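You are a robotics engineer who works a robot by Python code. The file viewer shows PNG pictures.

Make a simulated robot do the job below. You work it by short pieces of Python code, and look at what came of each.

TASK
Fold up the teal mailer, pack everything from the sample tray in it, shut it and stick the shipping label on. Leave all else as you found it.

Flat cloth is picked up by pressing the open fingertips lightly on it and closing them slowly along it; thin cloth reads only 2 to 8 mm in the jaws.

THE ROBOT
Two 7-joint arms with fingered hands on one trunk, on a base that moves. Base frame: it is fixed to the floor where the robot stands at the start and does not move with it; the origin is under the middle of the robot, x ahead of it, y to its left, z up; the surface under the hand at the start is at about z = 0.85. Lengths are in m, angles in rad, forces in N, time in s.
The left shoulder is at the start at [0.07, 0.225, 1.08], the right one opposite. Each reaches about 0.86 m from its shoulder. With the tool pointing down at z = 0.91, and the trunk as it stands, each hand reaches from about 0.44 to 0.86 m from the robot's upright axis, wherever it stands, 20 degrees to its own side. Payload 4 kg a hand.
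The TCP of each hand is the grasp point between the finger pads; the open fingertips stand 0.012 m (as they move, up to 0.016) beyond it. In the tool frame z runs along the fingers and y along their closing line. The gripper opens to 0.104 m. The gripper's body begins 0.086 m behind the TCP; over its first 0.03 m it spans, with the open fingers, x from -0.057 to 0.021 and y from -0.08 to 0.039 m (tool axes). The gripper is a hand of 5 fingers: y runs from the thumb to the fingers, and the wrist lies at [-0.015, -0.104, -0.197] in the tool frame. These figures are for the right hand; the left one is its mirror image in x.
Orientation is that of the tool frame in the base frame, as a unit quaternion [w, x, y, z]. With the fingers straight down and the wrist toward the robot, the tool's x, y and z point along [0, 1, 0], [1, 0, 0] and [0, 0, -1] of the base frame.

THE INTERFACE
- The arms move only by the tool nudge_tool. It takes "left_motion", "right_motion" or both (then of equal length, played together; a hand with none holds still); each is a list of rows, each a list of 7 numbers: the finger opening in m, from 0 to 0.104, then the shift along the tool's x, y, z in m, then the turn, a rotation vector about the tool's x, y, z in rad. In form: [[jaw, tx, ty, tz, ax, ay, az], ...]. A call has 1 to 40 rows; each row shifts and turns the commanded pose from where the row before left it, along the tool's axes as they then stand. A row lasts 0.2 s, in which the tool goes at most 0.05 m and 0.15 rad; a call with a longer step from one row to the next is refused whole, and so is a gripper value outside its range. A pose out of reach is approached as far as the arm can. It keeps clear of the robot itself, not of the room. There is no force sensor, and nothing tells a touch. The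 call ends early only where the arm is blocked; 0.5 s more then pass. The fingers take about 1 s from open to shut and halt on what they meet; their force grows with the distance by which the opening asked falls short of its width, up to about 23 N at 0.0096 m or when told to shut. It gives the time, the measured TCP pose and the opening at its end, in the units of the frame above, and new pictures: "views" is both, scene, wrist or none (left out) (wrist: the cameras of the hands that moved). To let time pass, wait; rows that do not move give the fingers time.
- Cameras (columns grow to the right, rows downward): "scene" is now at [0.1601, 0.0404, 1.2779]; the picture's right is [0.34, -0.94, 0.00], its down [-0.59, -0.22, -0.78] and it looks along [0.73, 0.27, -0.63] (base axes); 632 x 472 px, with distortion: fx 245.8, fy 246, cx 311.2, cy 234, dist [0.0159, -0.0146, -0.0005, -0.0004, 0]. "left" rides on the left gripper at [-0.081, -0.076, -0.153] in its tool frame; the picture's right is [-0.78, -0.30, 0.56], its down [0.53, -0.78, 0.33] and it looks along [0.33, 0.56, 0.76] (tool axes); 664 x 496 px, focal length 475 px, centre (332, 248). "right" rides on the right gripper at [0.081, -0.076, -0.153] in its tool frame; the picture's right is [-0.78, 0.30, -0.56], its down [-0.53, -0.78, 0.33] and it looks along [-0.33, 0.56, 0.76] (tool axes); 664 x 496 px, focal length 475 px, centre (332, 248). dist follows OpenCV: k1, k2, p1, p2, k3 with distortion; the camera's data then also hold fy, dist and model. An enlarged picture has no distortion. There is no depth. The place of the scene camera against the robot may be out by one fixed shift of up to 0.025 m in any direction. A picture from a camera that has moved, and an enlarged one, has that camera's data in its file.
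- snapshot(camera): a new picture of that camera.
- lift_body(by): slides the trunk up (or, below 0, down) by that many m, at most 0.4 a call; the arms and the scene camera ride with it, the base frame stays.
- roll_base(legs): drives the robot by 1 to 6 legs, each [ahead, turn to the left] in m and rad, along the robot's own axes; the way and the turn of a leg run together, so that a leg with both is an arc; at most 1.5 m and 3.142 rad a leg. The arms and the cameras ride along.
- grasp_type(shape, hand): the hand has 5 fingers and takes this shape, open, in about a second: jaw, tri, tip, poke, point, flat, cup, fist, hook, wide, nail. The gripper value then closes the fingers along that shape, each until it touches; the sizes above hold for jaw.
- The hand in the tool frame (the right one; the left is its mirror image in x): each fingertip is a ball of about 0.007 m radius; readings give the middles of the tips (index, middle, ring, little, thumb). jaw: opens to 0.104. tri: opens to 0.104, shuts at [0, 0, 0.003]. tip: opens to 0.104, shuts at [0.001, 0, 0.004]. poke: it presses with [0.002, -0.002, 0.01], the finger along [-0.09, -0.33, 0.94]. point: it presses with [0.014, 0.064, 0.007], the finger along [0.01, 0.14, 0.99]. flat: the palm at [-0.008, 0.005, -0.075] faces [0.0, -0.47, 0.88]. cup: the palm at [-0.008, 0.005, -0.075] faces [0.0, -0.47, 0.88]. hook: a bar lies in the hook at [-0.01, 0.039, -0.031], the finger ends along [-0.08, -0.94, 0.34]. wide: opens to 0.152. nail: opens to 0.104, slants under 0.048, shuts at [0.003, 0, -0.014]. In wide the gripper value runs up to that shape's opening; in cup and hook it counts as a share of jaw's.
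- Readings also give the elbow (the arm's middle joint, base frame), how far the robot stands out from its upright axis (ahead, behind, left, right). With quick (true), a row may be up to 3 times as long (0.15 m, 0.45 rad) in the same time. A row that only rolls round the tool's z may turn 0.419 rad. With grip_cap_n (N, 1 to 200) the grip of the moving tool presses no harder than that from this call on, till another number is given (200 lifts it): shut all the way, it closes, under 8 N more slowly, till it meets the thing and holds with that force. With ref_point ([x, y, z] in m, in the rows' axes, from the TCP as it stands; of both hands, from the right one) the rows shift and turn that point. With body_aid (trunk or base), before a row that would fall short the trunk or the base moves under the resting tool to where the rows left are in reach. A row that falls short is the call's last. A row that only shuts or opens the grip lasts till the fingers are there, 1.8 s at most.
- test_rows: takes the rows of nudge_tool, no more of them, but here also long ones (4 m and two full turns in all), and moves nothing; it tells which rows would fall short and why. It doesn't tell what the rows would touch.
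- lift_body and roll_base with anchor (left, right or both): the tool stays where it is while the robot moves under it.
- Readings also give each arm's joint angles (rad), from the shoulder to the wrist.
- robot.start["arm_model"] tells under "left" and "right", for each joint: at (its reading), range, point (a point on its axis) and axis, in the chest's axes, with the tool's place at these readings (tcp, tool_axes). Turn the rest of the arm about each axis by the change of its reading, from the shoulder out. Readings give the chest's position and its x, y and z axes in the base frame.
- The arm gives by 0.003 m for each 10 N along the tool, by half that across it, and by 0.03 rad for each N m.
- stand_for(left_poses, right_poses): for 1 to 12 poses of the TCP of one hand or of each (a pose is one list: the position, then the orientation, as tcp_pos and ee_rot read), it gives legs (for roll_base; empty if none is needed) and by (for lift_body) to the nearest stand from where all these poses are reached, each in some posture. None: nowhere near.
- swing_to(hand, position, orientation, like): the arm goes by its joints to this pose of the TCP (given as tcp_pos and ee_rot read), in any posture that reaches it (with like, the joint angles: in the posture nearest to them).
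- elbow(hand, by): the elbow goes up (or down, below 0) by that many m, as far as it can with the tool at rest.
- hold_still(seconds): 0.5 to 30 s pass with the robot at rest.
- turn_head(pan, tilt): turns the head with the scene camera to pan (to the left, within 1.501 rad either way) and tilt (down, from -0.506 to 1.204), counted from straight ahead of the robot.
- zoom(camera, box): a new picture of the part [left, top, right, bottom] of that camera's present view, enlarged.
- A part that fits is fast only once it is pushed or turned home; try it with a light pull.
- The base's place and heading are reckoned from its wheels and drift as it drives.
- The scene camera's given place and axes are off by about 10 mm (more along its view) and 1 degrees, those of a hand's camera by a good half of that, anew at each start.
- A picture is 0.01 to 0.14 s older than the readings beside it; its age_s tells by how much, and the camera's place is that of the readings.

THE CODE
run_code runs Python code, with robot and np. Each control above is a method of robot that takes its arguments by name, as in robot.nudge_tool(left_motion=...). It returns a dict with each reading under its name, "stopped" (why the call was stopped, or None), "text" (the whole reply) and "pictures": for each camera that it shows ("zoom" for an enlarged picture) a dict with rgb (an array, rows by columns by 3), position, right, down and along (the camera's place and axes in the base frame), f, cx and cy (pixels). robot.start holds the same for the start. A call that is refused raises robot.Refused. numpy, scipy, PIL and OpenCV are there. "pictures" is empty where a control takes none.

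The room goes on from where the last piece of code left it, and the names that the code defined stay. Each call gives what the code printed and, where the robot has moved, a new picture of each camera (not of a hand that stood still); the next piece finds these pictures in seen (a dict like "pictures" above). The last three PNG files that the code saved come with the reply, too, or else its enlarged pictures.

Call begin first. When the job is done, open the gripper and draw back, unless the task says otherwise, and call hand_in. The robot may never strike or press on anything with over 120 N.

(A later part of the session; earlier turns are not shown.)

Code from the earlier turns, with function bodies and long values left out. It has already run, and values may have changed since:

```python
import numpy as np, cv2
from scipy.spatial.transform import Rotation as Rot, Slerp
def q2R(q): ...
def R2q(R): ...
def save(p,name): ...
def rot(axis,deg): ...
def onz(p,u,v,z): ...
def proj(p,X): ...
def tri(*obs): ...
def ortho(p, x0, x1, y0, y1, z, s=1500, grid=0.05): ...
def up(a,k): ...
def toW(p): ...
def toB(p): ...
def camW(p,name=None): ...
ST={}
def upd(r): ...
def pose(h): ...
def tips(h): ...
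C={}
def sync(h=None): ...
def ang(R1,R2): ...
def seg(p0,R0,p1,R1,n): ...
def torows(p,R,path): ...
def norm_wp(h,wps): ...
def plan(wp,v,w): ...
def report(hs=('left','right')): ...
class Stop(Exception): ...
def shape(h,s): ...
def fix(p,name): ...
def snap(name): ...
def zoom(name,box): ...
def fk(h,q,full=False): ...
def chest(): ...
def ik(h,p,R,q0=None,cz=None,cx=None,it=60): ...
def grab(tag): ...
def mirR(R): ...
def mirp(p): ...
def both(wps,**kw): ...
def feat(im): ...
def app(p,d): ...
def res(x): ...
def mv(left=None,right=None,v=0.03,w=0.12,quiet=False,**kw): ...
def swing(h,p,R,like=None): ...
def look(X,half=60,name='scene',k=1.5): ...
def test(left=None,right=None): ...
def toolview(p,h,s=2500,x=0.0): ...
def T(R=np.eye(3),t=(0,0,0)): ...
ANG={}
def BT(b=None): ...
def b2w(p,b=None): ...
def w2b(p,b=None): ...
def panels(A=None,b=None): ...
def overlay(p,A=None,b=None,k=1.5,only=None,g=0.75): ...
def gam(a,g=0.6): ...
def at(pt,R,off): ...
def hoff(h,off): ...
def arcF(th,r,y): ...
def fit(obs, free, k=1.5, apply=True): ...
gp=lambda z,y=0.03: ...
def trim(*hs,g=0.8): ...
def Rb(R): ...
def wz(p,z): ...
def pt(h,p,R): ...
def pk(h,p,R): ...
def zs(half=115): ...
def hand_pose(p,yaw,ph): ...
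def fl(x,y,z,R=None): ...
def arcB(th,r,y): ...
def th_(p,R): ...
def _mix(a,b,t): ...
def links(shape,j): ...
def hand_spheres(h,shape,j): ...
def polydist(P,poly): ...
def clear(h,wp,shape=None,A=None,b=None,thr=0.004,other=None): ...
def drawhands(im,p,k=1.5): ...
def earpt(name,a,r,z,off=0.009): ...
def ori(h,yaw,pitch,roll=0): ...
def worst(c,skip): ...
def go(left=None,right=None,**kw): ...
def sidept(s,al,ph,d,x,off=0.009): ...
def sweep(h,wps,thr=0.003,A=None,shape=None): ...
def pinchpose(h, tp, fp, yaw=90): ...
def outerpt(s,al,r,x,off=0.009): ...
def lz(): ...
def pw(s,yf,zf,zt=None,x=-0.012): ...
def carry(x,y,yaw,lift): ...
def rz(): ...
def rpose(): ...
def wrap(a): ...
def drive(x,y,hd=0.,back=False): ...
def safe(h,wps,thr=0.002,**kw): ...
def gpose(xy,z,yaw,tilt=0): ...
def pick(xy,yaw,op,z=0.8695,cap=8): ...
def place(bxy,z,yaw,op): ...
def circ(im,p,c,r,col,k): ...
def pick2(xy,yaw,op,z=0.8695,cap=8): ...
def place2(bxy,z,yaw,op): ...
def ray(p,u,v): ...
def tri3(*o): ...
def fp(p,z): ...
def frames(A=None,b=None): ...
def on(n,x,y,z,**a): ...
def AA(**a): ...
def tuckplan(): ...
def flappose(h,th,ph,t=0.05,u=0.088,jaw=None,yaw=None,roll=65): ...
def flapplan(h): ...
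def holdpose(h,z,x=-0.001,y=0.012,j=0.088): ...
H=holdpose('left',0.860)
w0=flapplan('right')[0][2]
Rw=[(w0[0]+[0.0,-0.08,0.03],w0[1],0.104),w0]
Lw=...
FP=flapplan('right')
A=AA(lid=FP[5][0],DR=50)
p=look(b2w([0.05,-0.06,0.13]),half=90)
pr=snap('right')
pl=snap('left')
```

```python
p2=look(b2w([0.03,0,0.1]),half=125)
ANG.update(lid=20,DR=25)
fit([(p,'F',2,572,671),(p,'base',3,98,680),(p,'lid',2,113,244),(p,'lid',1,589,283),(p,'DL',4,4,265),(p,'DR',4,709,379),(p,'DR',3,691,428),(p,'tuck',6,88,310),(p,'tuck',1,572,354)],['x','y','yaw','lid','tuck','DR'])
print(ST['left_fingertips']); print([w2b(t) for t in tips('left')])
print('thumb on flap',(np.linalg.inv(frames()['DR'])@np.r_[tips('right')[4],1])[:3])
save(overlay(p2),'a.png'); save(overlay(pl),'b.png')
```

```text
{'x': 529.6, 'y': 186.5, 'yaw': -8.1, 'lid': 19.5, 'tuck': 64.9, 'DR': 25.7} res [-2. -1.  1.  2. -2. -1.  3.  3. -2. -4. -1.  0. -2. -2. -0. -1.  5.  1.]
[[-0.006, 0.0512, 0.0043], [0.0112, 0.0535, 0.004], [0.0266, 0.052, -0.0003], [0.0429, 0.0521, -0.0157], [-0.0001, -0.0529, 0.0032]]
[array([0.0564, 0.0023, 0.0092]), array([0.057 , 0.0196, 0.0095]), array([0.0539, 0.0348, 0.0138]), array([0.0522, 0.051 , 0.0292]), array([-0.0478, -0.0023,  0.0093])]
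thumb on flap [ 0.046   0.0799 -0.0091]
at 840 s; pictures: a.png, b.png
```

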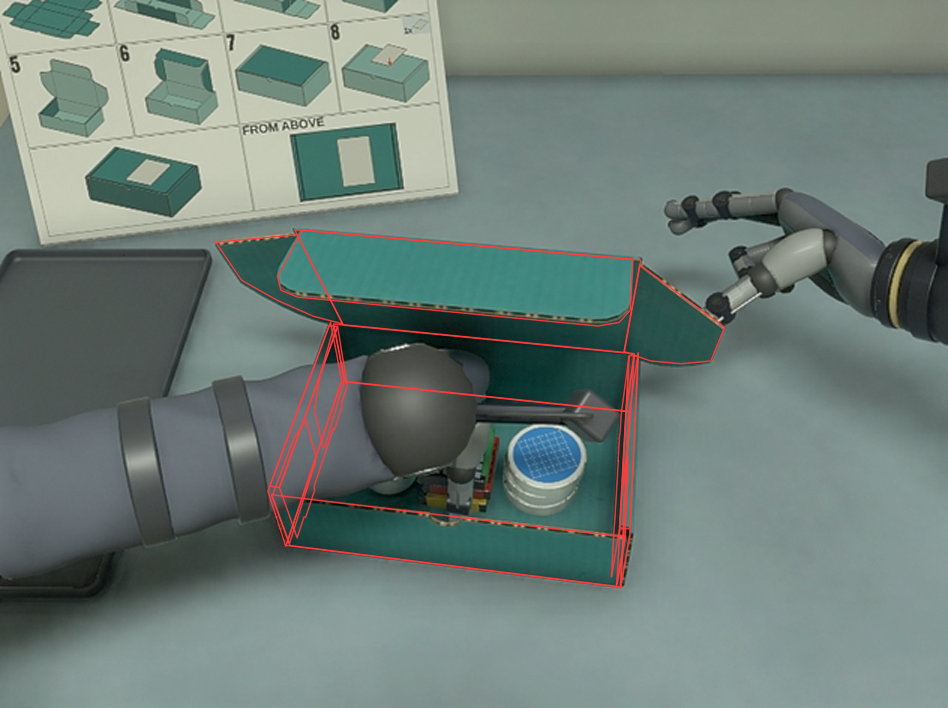

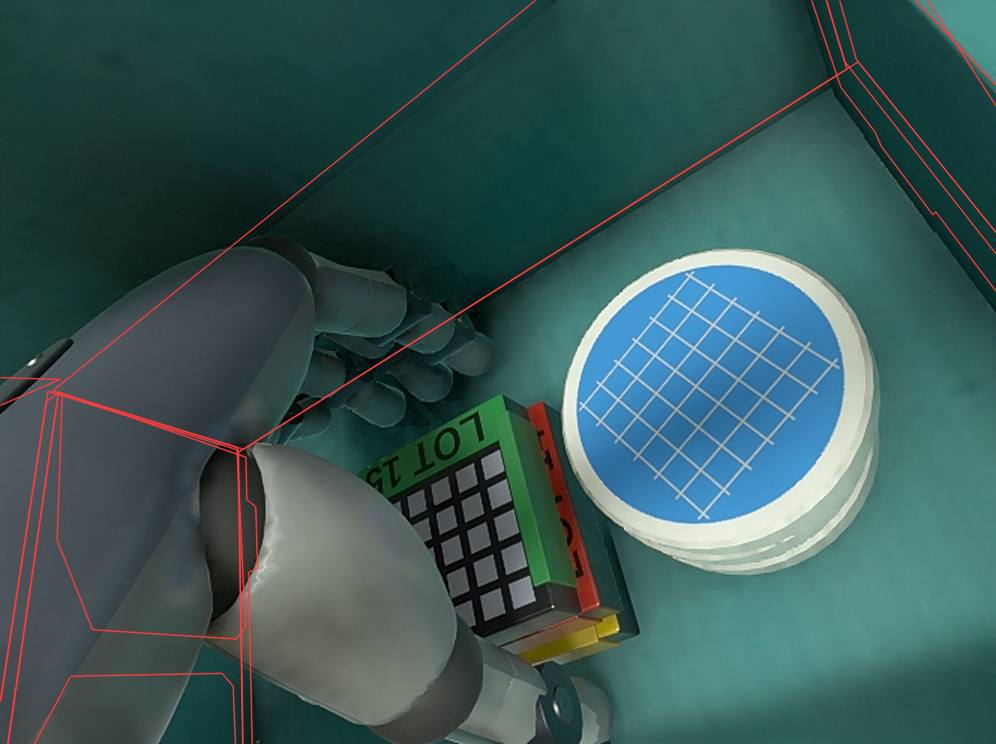

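```python
pc,Rc=C['left']; piv=pc+Rc@np.array([0,0.052,0.004]); D=Rot.from_rotvec(Rc@np.array([1.,0,0])*np.radians(-2.5)).as_matrix()
th_old=pc+Rc@np.array([0,-0.052,0.003]); 
if (piv+D@(th_old-piv))[2]>th_old[2]: D=D.T
go(left=[(piv+D@(pc-piv),D@Rc)],v=0.002,w=0.015); print(ST['left_fingertips']); print([w2b(t)[2] for t in tips('left')])
def fplan(h,L): return [(th,ph,flappose(h,th,ph,t=t,u=u,jaw=j,yaw=yaw)) for th,ph,t,u,j,yaw in L]
FP=fplan('right',[(20,38,.047,.082,.104,4),(19,52,.048,.084,.104,5),(15,70,.049,.086,.104,10)])
go(right=[x[2] for x in FP],v=0.006,w=0.05)
A=AA(lid=15,DR=70)
p=look(b2w([0.03,0,0.1]),half=125); save(overlay(p,A),'a.png')
```

```text
left tcp [0.5372 0.1888 0.8645] err mm [ 0.6 -4.2  7.3] rot err 0.8 open 0.0889 q [ 1.02  0.3  -1.49  1.52  0.4  -1.22  1.32]
[[-0.006, 0.0512, 0.0043], [0.0111, 0.0514, 0.0044], [0.0266, 0.052, -0.0003], [0.0429, 0.0521, -0.0157], [-0.0001, -0.0543, 0.0036]]
[np.float64(0.009809513541219395), np.float64(0.009617445863653873), np.float64(0.01424451578866237), np.float64(0.02954640073760184), np.float64(0.007234161633695946)]
right tcp [0.5845 0.0451 0.9976] err mm [-0.5 -1.7 -0.2] rot err 0.5 open 0.1000 q [ 0.91  0.89 -1.2   1.46  2.33 -0.37  0.05]
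at 843 s; pictures: scene, right, a.png
```

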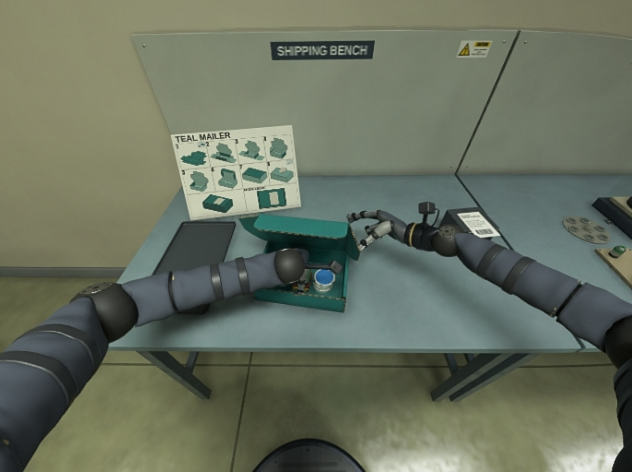

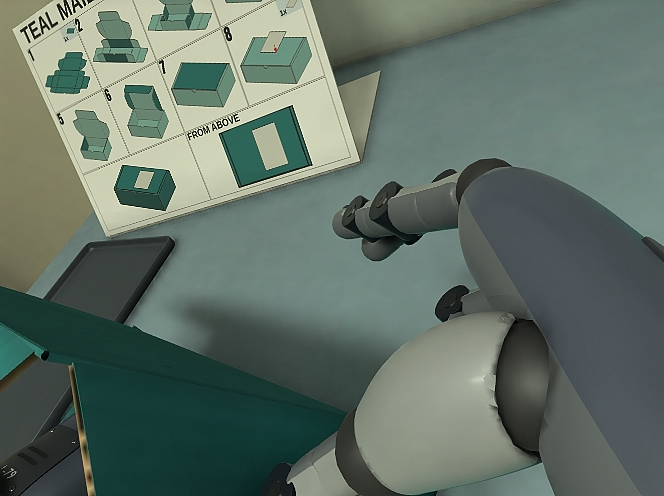

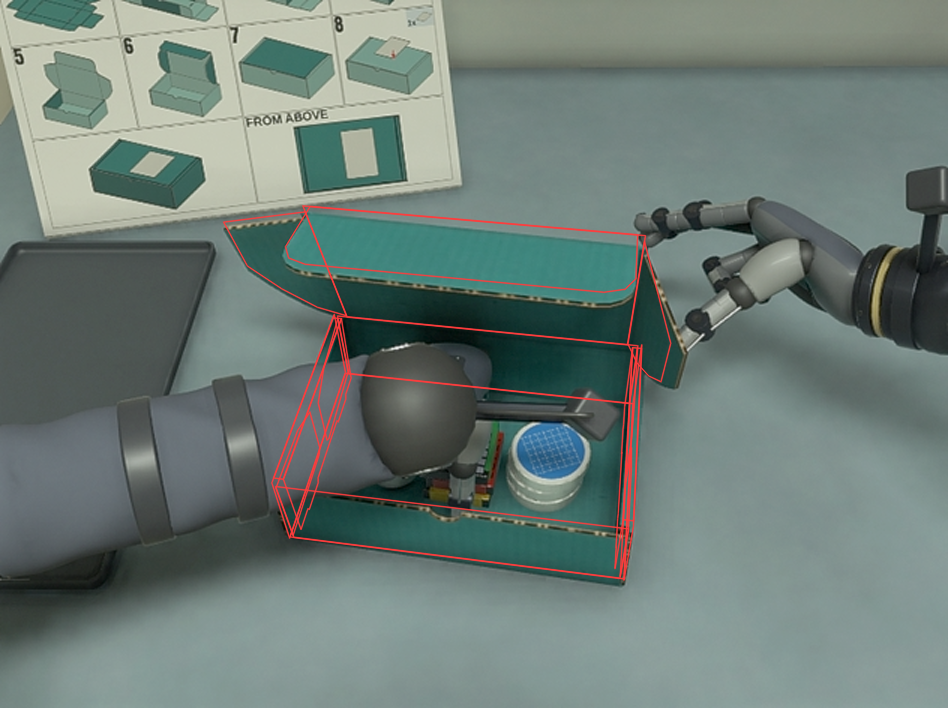

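```python
ANG.update(lid=17,DR=58)
fit([(p,'F',2,625,535),(p,'base',0,623,584),(p,'base',3,289,540),(p,'lid',2,303,213),(p,'lid',1,641,245),(p,'DL',4,225,228),(p,'DR',4,687,351),(p,'DR',3,677,387),(p,'tuck',6,284,259),(p,'tuck',1,633,291)],['x','y','yaw','lid','tuck','DR'])
print('thumb on flap',(np.linalg.inv(frames()['DR'])@np.r_[tips('right')[4],1])[:3])
FP=fplan('right',[(14,75,.049,.086,.104,12),(10,92,.049,.087,.104,17),(6,108,.049,.088,.085,20)])
for th,ph,w in FP: print(th,ph,clear('right',w,A=AA(lid=th,DR=ph),thr=0.008))
go(right=[x[2] for x in FP],v=0.006,w=0.05)
A=AA(lid=6,DR=108)
p=look(b2w([0.03,0,0.1]),half=125); pr=snap('right'); save(overlay(p,A),'a.png'); save(overlay(pr,A),'b.png')
```

```text
{'x': 526.1, 'y': 186.6, 'yaw': -8.8, 'lid': 16.6, 'tuck': 65.7, 'DR': 59.8} res [ 2. -0. -1.  1. -1. -1. -2. -0.  5.  1. -3. -1. -0. -1. -1. -1. -1. -2.  1.  2.]
thumb on flap [ 0.0463  0.0884 -0.0062]
14 75 {'DR:ttip': 0.5}
10 92 {'DR:ttip': 0.3}
6 108 {'DR:ttip': 0.2}
right tcp [0.5793 0.0837 1.0083] err mm [-0.7 -1.7  0.1] rot err 0.3 open 0.0883 q [ 0.97  0.79 -1.22  1.38  2.36 -0.52 -0.01]
at 846 s; pictures: scene, right, a.png, b.png
```

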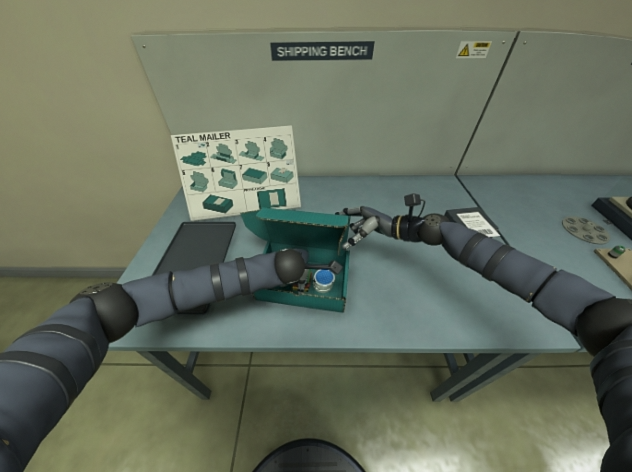

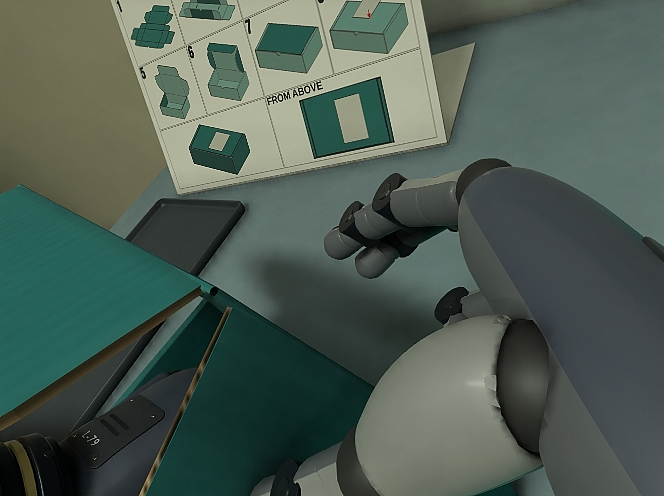

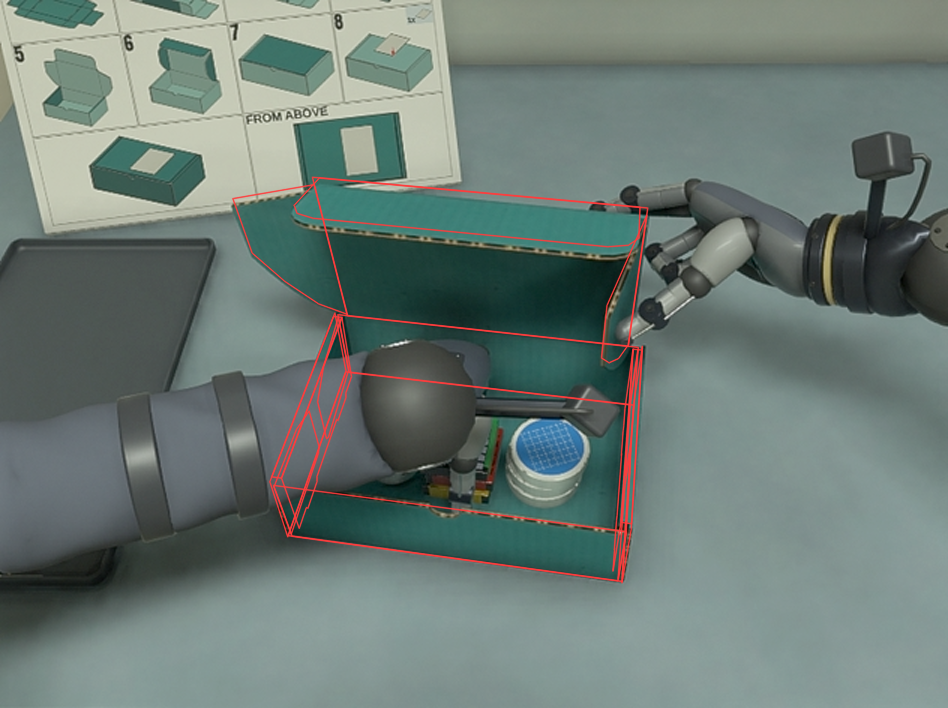

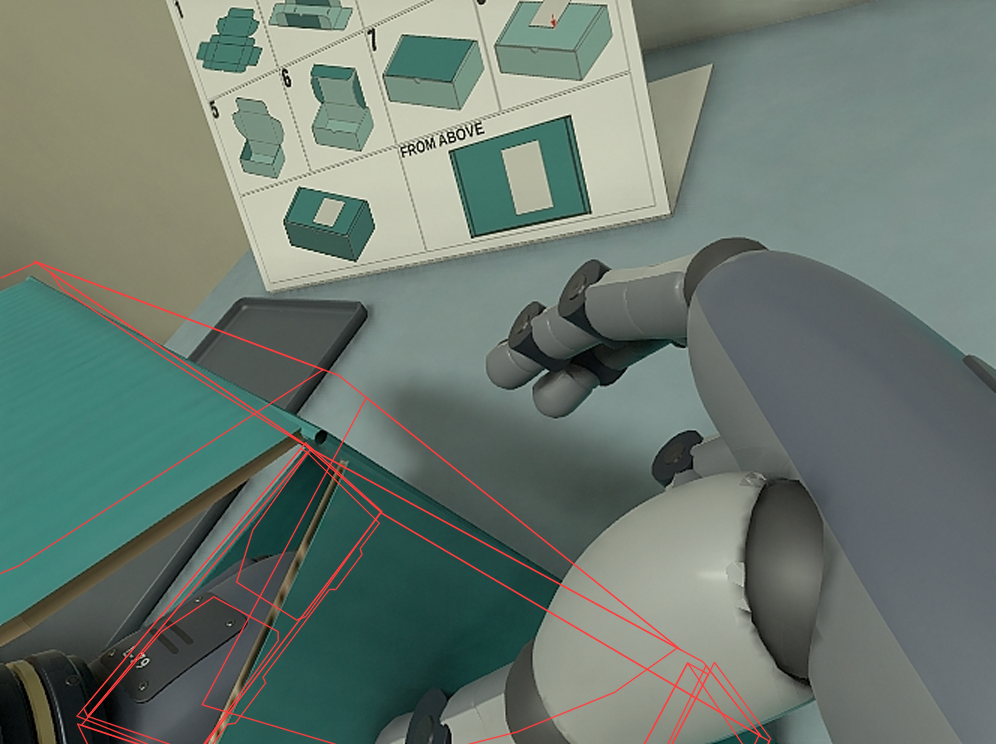

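```python
FP=fplan('right',[(7,120,.049,.088,.062,14),(6,131,.049,.088,.046,8),(6,141,.049,.088,.032,4)])
for th,ph,w in FP: print(th,ph,clear('right',w,A=AA(lid=th,DR=ph),thr=0.008))
go(right=[x[2] for x in FP[:1]]+[None],v=0.005,w=0.04,quiet=True)
go(right=[x[2] for x in FP[1:2]]+[None],v=0.005,w=0.04,quiet=True)
go(right=[x[2] for x in FP[2:]]+[None],v=0.005,w=0.04); print(ST['right_fingertips'])
A=AA(lid=6,DR=138)
p=look(b2w([0.04,-0.06,0.14]),half=70); pr=snap('right'); save(overlay(p,A),'a.png'); save(overlay(pr,A),'b.png')
```

```text
7 120 {'DR:ttip': 0.1}
6 131 {'DR:ttip': 0.1}
6 141 {'lid:i1': 7.2, 'lid:i2': 3.4, 'lid:itip': 0.9, 'lid:mtip': -0.3, 'lid:r2': 4.5, 'DR:i1': 8.0, 'DR:i2': 8.0, 'DR:r2': 4.5, 'DR:ttip': -0.0}
right tcp [0.5696 0.0974 1.0092] err mm [ 0.7  0.  -0.3] rot err 0.3 open 0.0316 q [ 1.29  0.88 -1.78  1.67  2.26  0.1   0.41]
[[0.0094, 0.0209, 0.0029], [-0.0081, 0.021, 0.0034], [-0.0247, -0.0064, -0.0648], [-0.0377, -0.0061, -0.0694], [-0.001, -0.0236, 0.0025]]
at 850 s; pictures: scene, right, a.png, b.png
```

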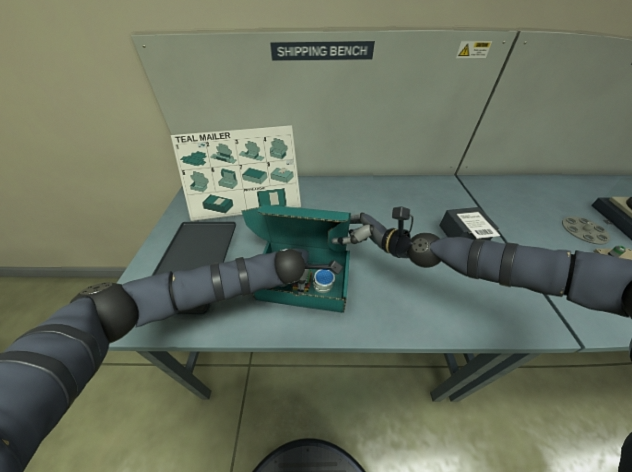

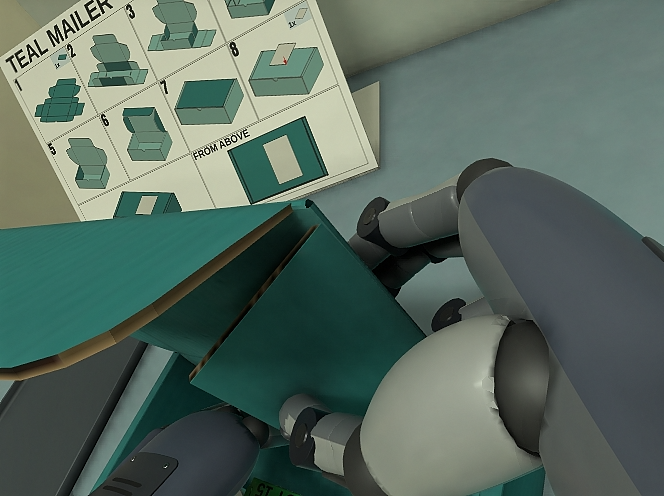

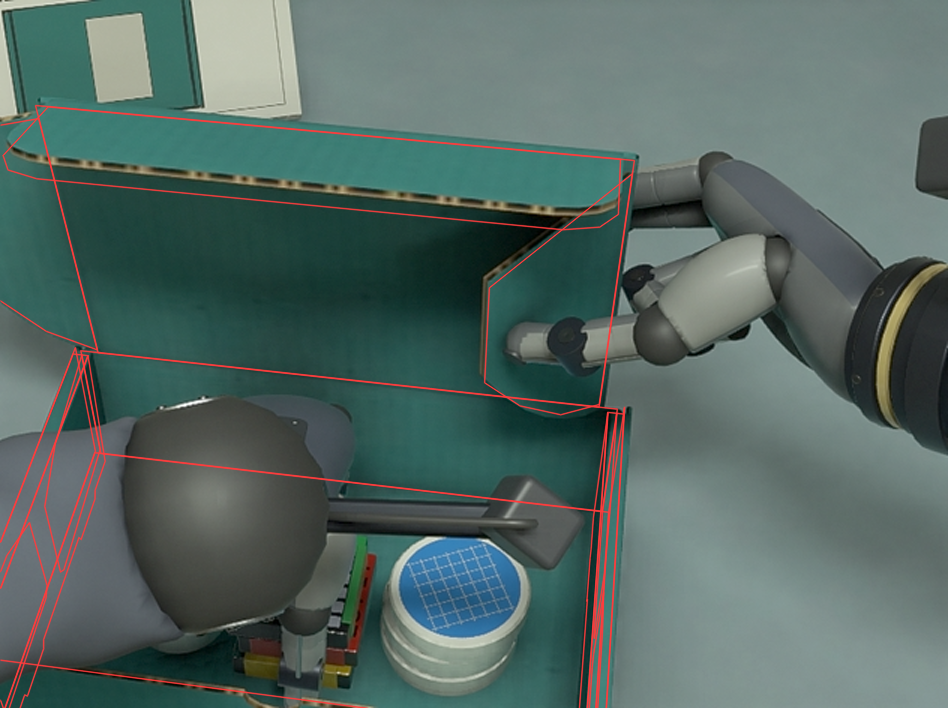

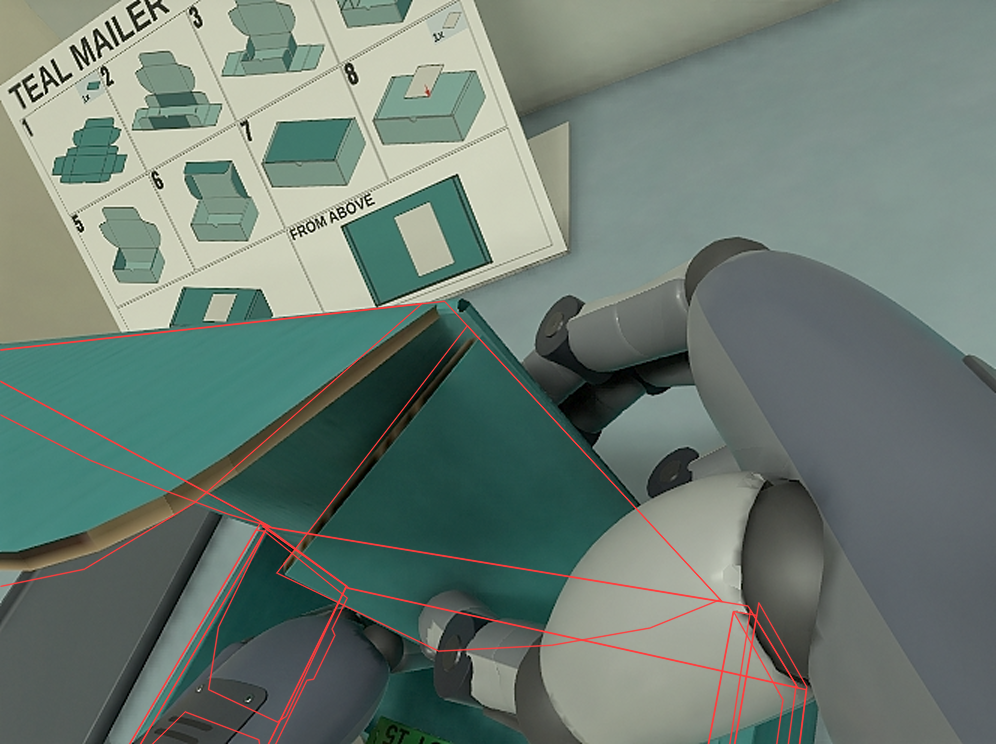

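```python
FP=fplan('right',[(6,128,.049,.088,.052,6),(6,112,.049,.088,.075,8),(6,95,.049,.088,.09,8),(6,75,.049,.088,.09,5)])
for x in FP: go(right=[x[2]],v=0.008,w=0.05,quiet=True)
go(right=[(C['right'][0]+[-0.03,-0.06,0.02],None)],quiet=True)
ANG.update(lid=6,DR=93,tuck=64)
p=look(b2w([0.03,0,0.1]),half=110); pr=snap('right'); save(overlay(p),'a.png'); save(overlay(pr),'b.png')
```

```text
at 856 s; pictures: scene, right, a.png, b.png
```

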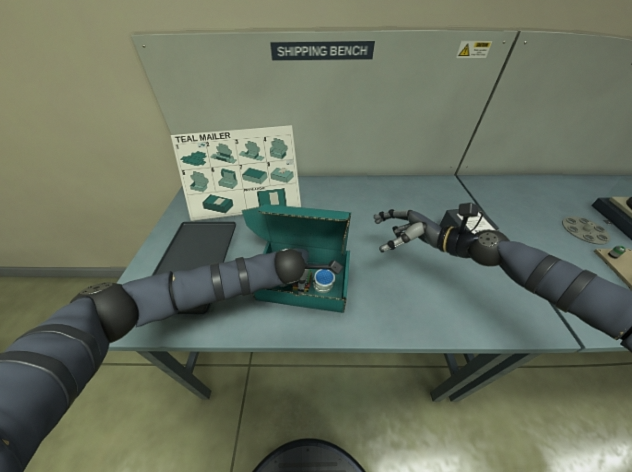

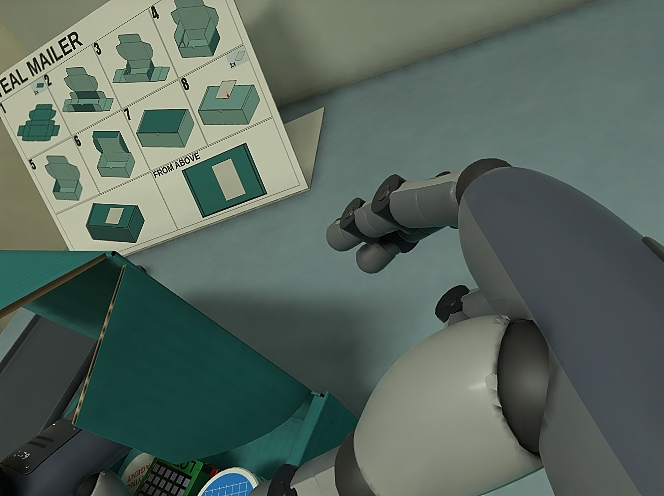

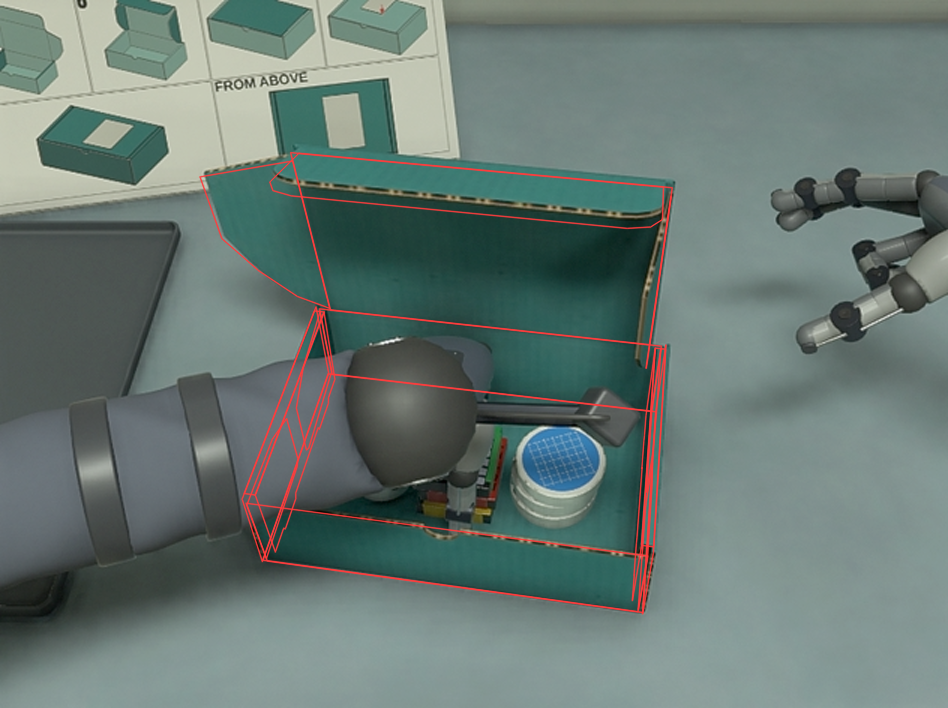

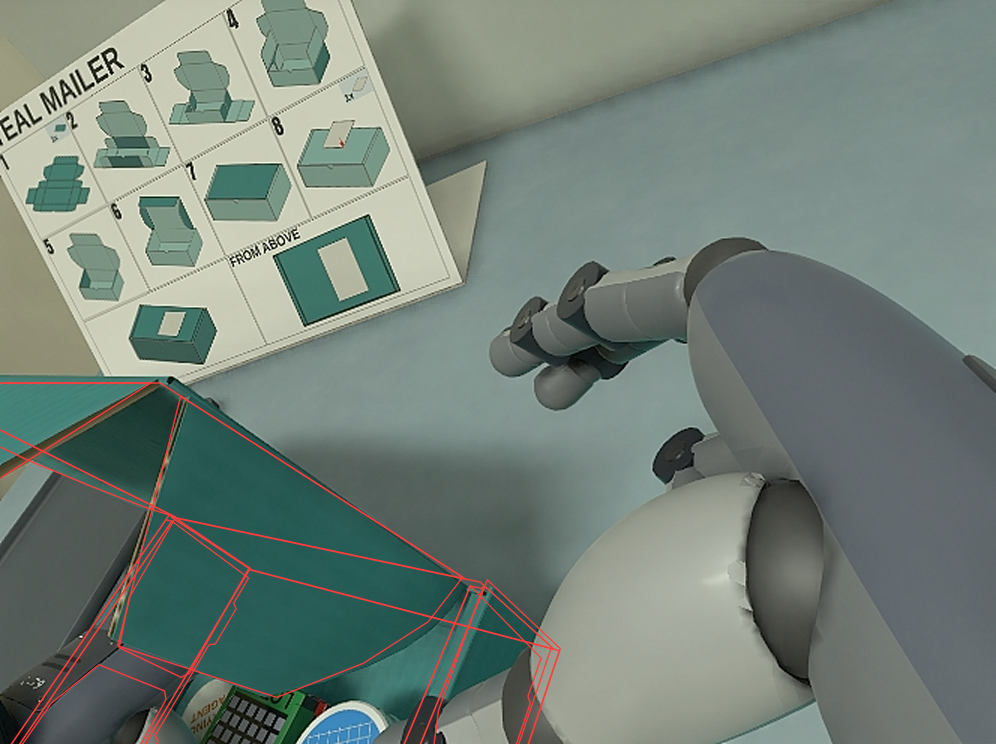

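```python
fit([(p,'F',2,648,555),(p,'base',0,643,612),(p,'base',3,263,560),(p,'lid',2,294,148),(p,'lid',1,674,183),(p,'DL',4,204,173),(p,'DR',4,646,284),(p,'DR',3,637,358),(p,'tuck',6,274,166),(pr,'DR',4,110,636),(pr,'lid',1,170,378),(pr,'DR',5,184,399)],['x','y','yaw','lid','tuck','DR'])
pc=C['left'][0].copy()
go(left=[(pc+[0,0,0.02],None)],v=0.006,quiet=True)
Lw=[(pc+[-0.003,0,0.06],None),(pc+[-0.012,0.002,0.10],None),(pc+[-0.10,0.02,0.125],None),(b2w([-0.13,0.22,0.16]),ori('left',0,0,40),0.104)]
safe('left',Lw,quiet=True)
shape('left','tri'); shape('right','jaw')
p=look(b2w([0.03,0,0.1]),half=110); save(overlay(p),'a.png')
th0=ANG['lid']
w0=flappose('left',th0,-8,jaw=.104,yaw=0)
Lw=[(b2w([-0.05,0.27,0.18]),w0[1],0.104),(w0[0]+b2w([0,0.07,0.02])-b2w([0,0,0]),w0[1],0.104),w0]
print(w0[0],sweep('left',Lw,thr=0.008),test(left=Lw))
Rw=[(b2w([-0.10,-0.2,0.17]),ori('right',0,10,30),0.088),holdpose('right',0.985,x=-0.1),holdpose('right',0.955,x=-0.012),holdpose('right',0.91,x=-0.003),holdpose('right',0.885)]
print(sweep('right',Rw,thr=0.008),test(right=Rw))
```

```text
{'x': 526.1, 'y': 185.2, 'yaw': -9.2, 'lid': 5.2, 'tuck': 57.0, 'DR': 99.2} res [ 1.  2.  0.  1.  1. -2.  1.  1.  1.  2.  0.  0. -1. 17.  0.  4. -1. -0. -1. -4. -4. -1.  2. -8.]
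[0.697  0.3237 1.0154] {'DL:ttip': (7.2, '38/38')} ['left hand would fall short: row 2 (row 2: joint 4 at its end (1 is at the shoulder); short by 0.014 m and 0.0 rad; another posture of the arm reaches the last pose; with body_aid the robot looks for a place from which the rows are in reach)']
{} ['every row is in reach']
at 865 s; pictures: scene, right, left, a.png
```

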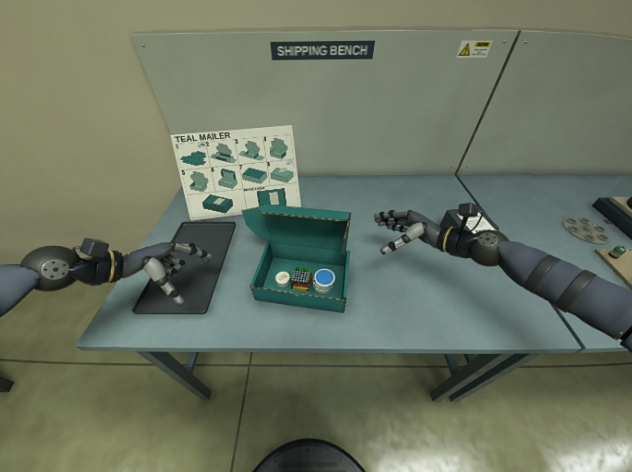

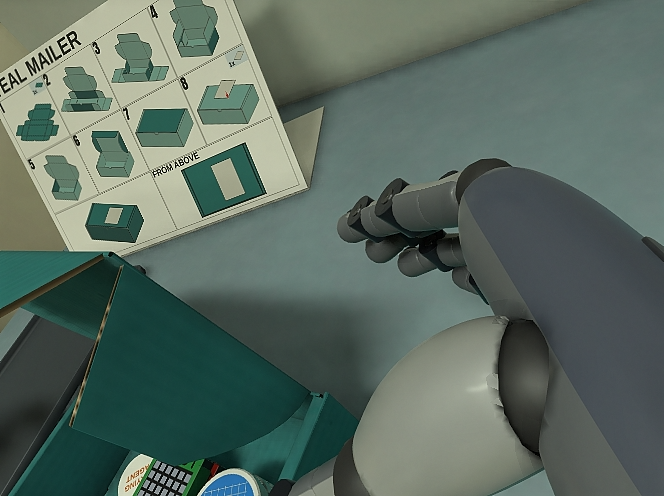

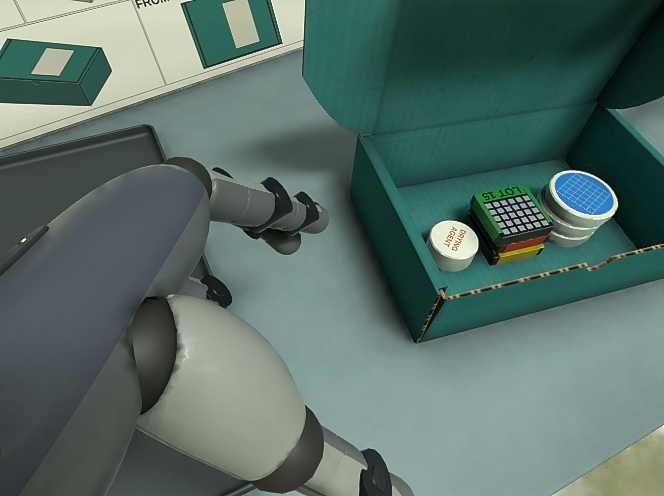

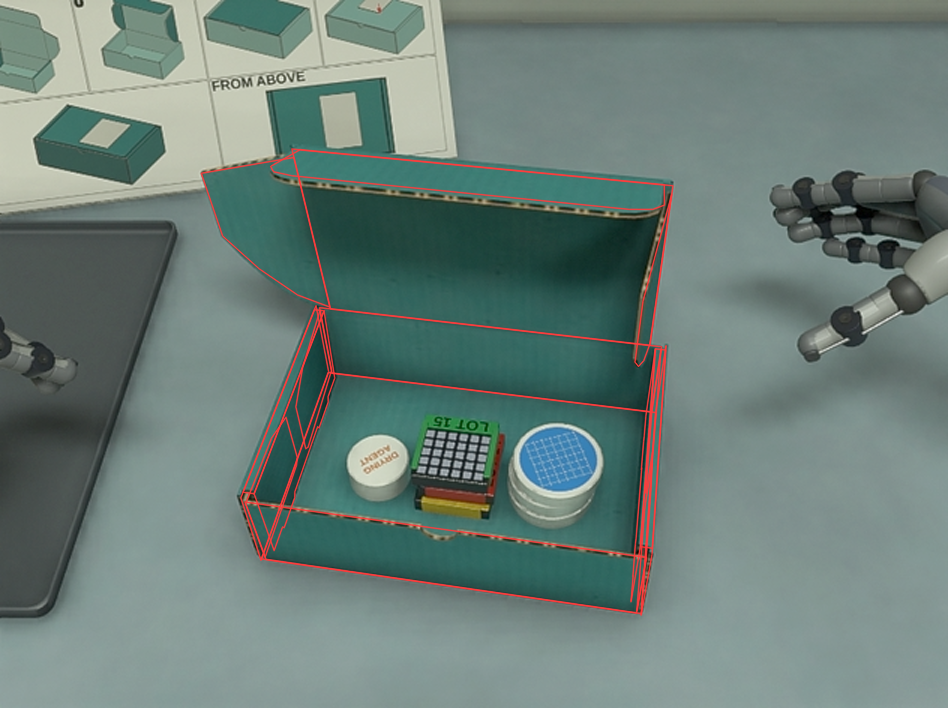

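```python
go(left=[(C['left'][0]+[0,0,0.05],None)],right=[(C['right'][0]+[0,-0.01,0.05],None)],quiet=True)
upd(robot.lift_body(by=-0.06)); sync(); print(chest()[0])
print(sweep('left',Lw,thr=0.008),test(left=Lw))
safe('right',Rw,quiet=True); trim('right')
safe('left',Lw,quiet=True); trim('left')
def holdpress(h,z=0.8595,pitch=1.8,**k):
    p_,R_,j=holdpose(h,z,**k); piv=p_+R_@np.array([0,0.052,0.004]); R2=ori(h,0,pitch); return (piv-R2@np.array([0,0.052,0.004]),R2,j)
go(right=[holdpress('right',0.875),holdpress('right')],v=0.005); print([np.round(w2b(t),4) for t in tips('right')])
p=look(b2w([0.03,0,0.1]),half=110); save(overlay(p),'a.png')
```

```text
[-0.0376  0.1794  1.2094]
{'DL:ttip': (7.2, '39/39')} ['every row is in reach']
['right hand would fall short: row 1, 2 (row 1: joint 4 at its end (1 is at the shoulder); short by 0.014 m and 0.052 rad; another posture of the arm reaches the last pose; with body_aid the robot looks for a place from which the rows are in reach)']
Traceback (most recent call last):
  File "code138", line 4, in <module>
    safe('right',Rw,quiet=True); trim('right')
    ~~~~^^^^^^^^^^^^^^^^^^^^^^^
Stop: not in reach
at 873 s; pictures: scene, right, left
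```

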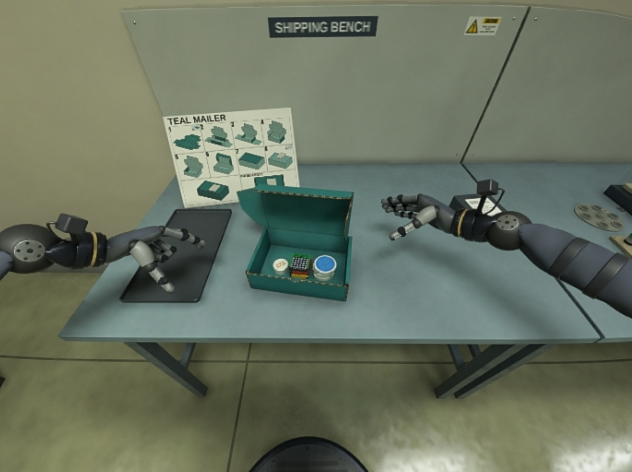

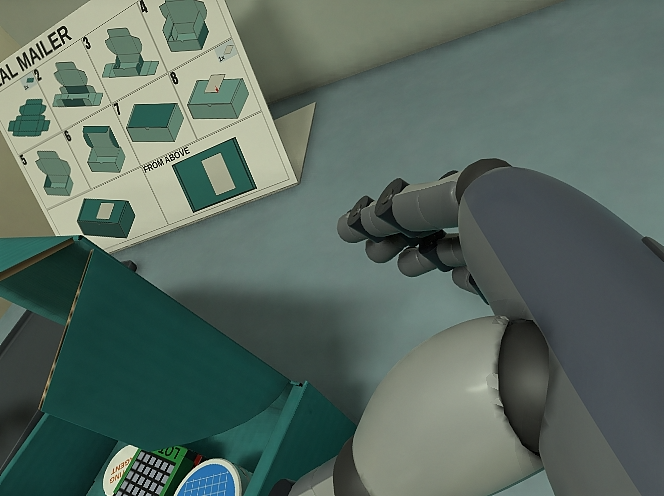

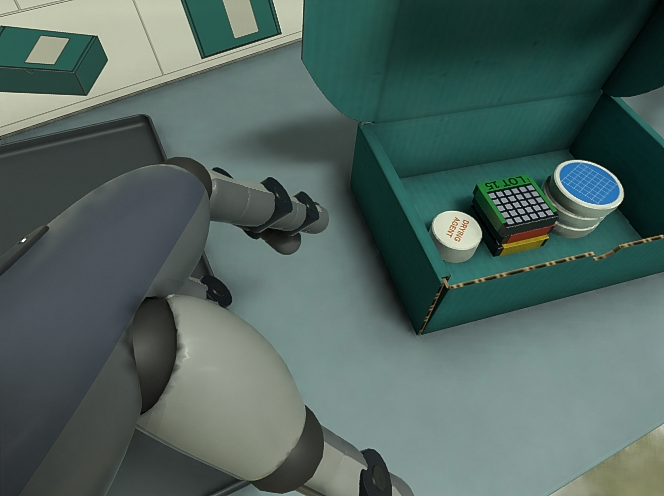

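```python
Rw=[(b2w([-0.07,-0.19,0.15]),ori('right',10,0,25),0.088),(b2w([-0.075,-0.06,0.125]),ori('right',5,0,0)),holdpose('right',0.965,x=-0.05),holdpose('right',0.955,x=-0.012),holdpose('right',0.91,x=-0.003),holdpose('right',0.885)]
print(sweep('right',Rw,thr=0.008))
safe('right',Rw,quiet=True); trim('right')
safe('left',Lw,quiet=True); trim('left')
def holdpress(h,z=0.8595,pitch=1.8,**k):
    p_,R_,j=holdpose(h,z,**k); piv=p_+R_@np.array([0,0.052,0.004]); R2=ori(h,0,pitch); return (piv-R2@np.array([0,0.052,0.004]),R2,j)
go(right=[holdpress('right',0.875),holdpress('right')],v=0.005); print([np.round(w2b(t),4) for t in tips('right')])
p=look(b2w([0.03,0,0.1]),half=120); save(overlay(p),'a.png')
```

```text
{}
right tcp [0.5235 0.1743 0.8846] err mm [ 0.3  0.7 -0.4] rot err 0.1 open 0.0902 q [ 1.4   0.31 -1.75  1.67  0.73 -1.4   1.7 ]
left tcp [0.6984 0.3245 1.0146] err mm [ 1.5  0.8 -0.8] rot err 0.3 open 0.0972 q [ 1.24  0.46 -1.12  0.64  2.35 -0.94 -0.1 ]
right tcp [0.5243 0.175  0.8637] err mm [1.2 1.5 5.8] rot err 0.4 open 0.0853 q [ 1.36  0.3  -1.77  1.65  0.66 -1.39  1.73]
[array([ 0.0508, -0.005 ,  0.0081]), array([ 0.0507, -0.0213,  0.0085]), array([ 0.0517, -0.0371,  0.0135]), array([ 0.0484, -0.0527,  0.0276]), array([-0.0545, -0.0097,  0.008 ])]
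at 887 s; pictures: scene, right, left, a.png
```

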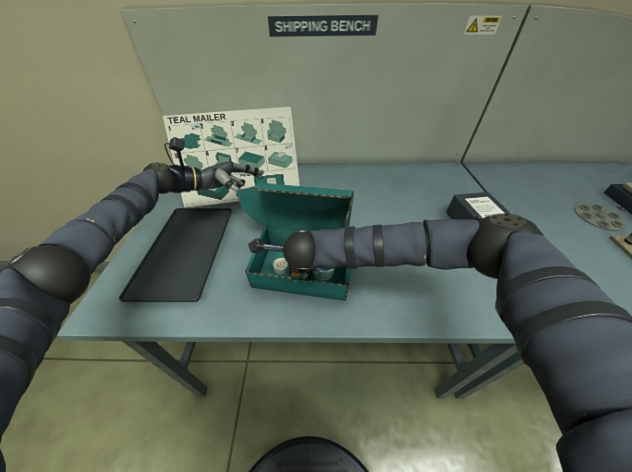

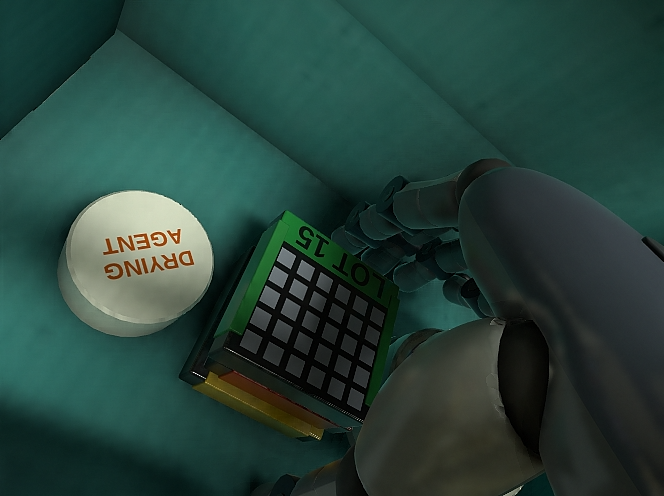

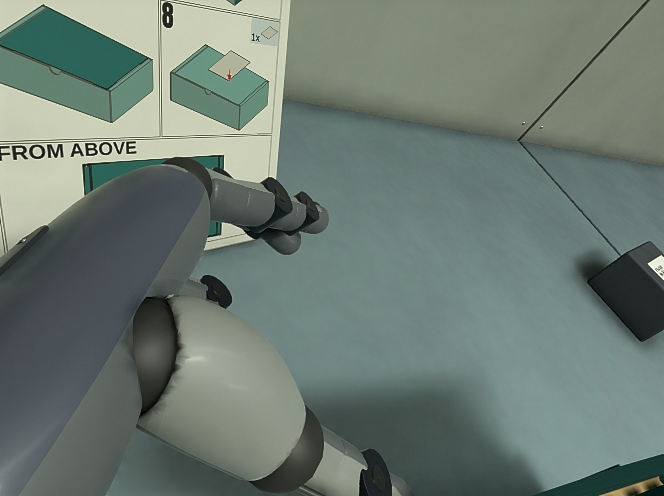

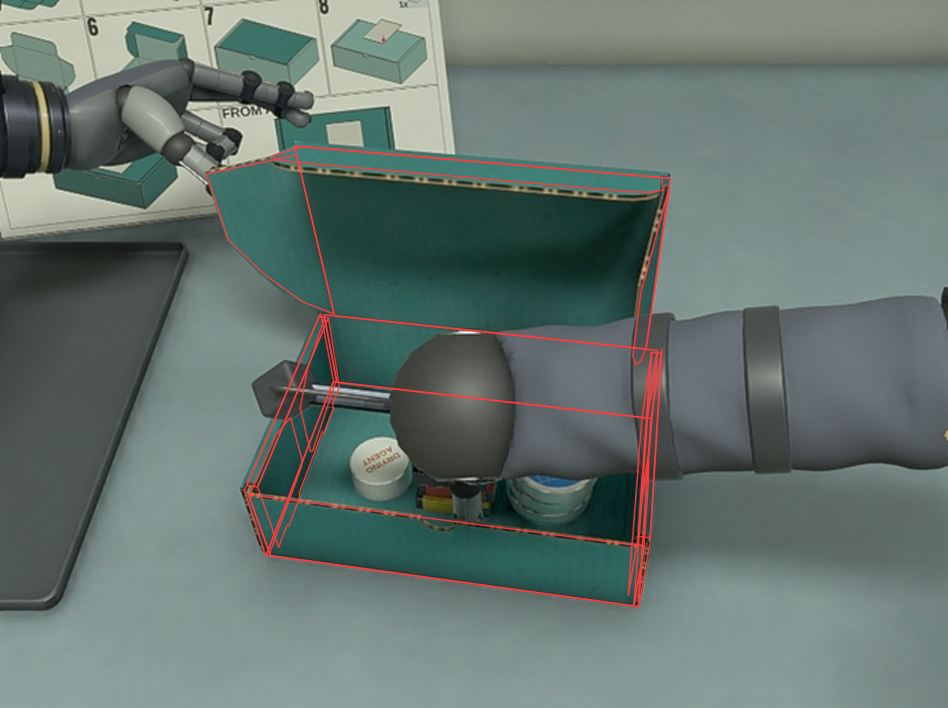

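```python
ANG['tuck']=61
FP=fplan('left',[(5,0,.05,.088,.104,0),(11,8,.05,.087,.104,0),(17,20,.049,.085,.104,0),(20,38,.048,.084,.104,2),(19,52,.048,.084,.104,5),(16,66,.049,.086,.104,10)])
go(left=[x[2] for x in FP],v=0.007,w=0.05)
A=AA(lid=16,DL=60)
p=look(b2w([0.03,0,0.1]),half=125); save(overlay(p,A),'a.png')
```

```text
left tcp [0.6233 0.3077 0.996 ] err mm [ 1.6  2.7 -1.2] rot err 0.4 open 0.0932 q [ 1.11  0.59 -1.1   0.95  2.34 -0.97 -0.1 ]
at 893 s; pictures: scene, left, a.png
```

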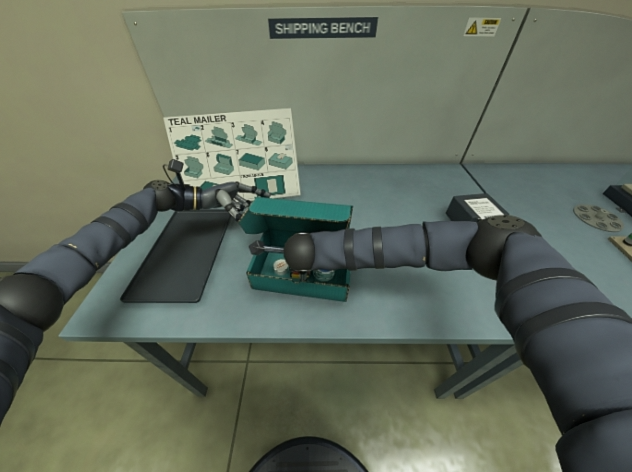

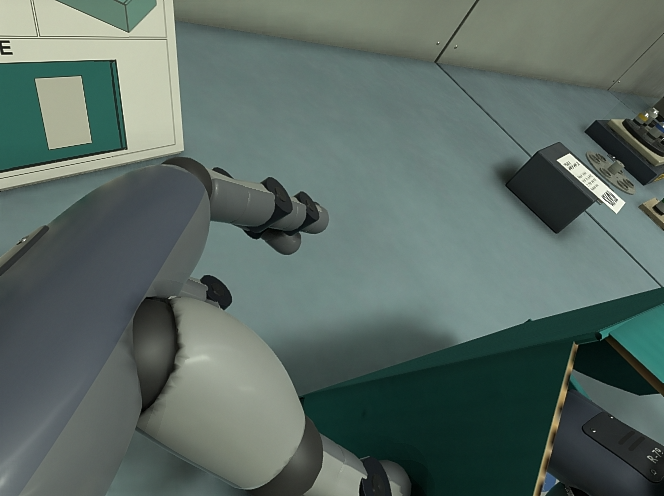

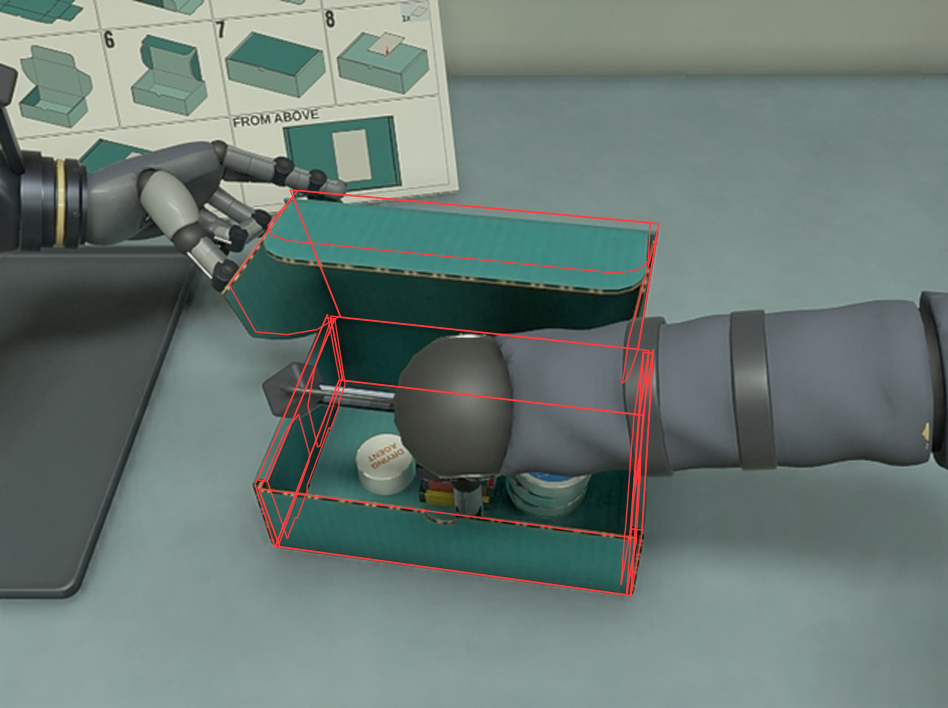

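```python
ANG.update(lid=18,DL=57)
fit([(p,'F',2,638,537),(p,'base',0,632,594),(p,'base',3,277,546),(p,'F',1,259,491),(p,'lid',2,294,197),(p,'lid',1,655,232),(p,'DL',4,224,291),(p,'DL',3,250,335),(p,'tuck',6,263,243),(p,'tuck',1,646,276)],['x','y','yaw','lid','tuck','DL'])
print('thumb on flap',(np.linalg.inv(frames()['DL'])@np.r_[tips('left')[4],1])[:3])
FP=fplan('left',[(15,76,.049,.086,.104,10),(11,92,.049,.087,.104,14),(7,108,.049,.088,.085,16)])
for th,ph,w in FP: print(th,ph,clear('left',w,A=AA(lid=th,DL=ph),thr=0.008))
go(left=[x[2] for x in FP],v=0.006,w=0.05)
A=AA(lid=8,DL=105)
p=look(b2w([0.03,0,0.1]),half=125); pl=snap('left'); save(overlay(p,A),'a.png'); save(overlay(pl,A),'b.png')
```

```text
{'x': 526.0, 'y': 184.8, 'yaw': -8.8, 'lid': 18.2, 'tuck': 64.1, 'DL': 56.5} res [-0.  0. -0.  0. -1.  1.  0. -2. -7.  1.  3. -1. -1.  0.  1. -1.  3. -2.  1.  1.]
thumb on flap [ 0.0427 -0.0846 -0.0097]
15 76 {'DL:ttip': 0.5}
11 92 {'DL:ttip': 0.4}
7 108 {'DL:ttip': 0.2}
left tcp [0.6094 0.2692 1.0062] err mm [ 1.3  0.8 -1. ] rot err 0.4 open 0.0847 q [ 1.13  0.54 -1.1   0.98  2.31 -1.   -0.09]
at 898 s; pictures: scene, left, a.png, b.png
```

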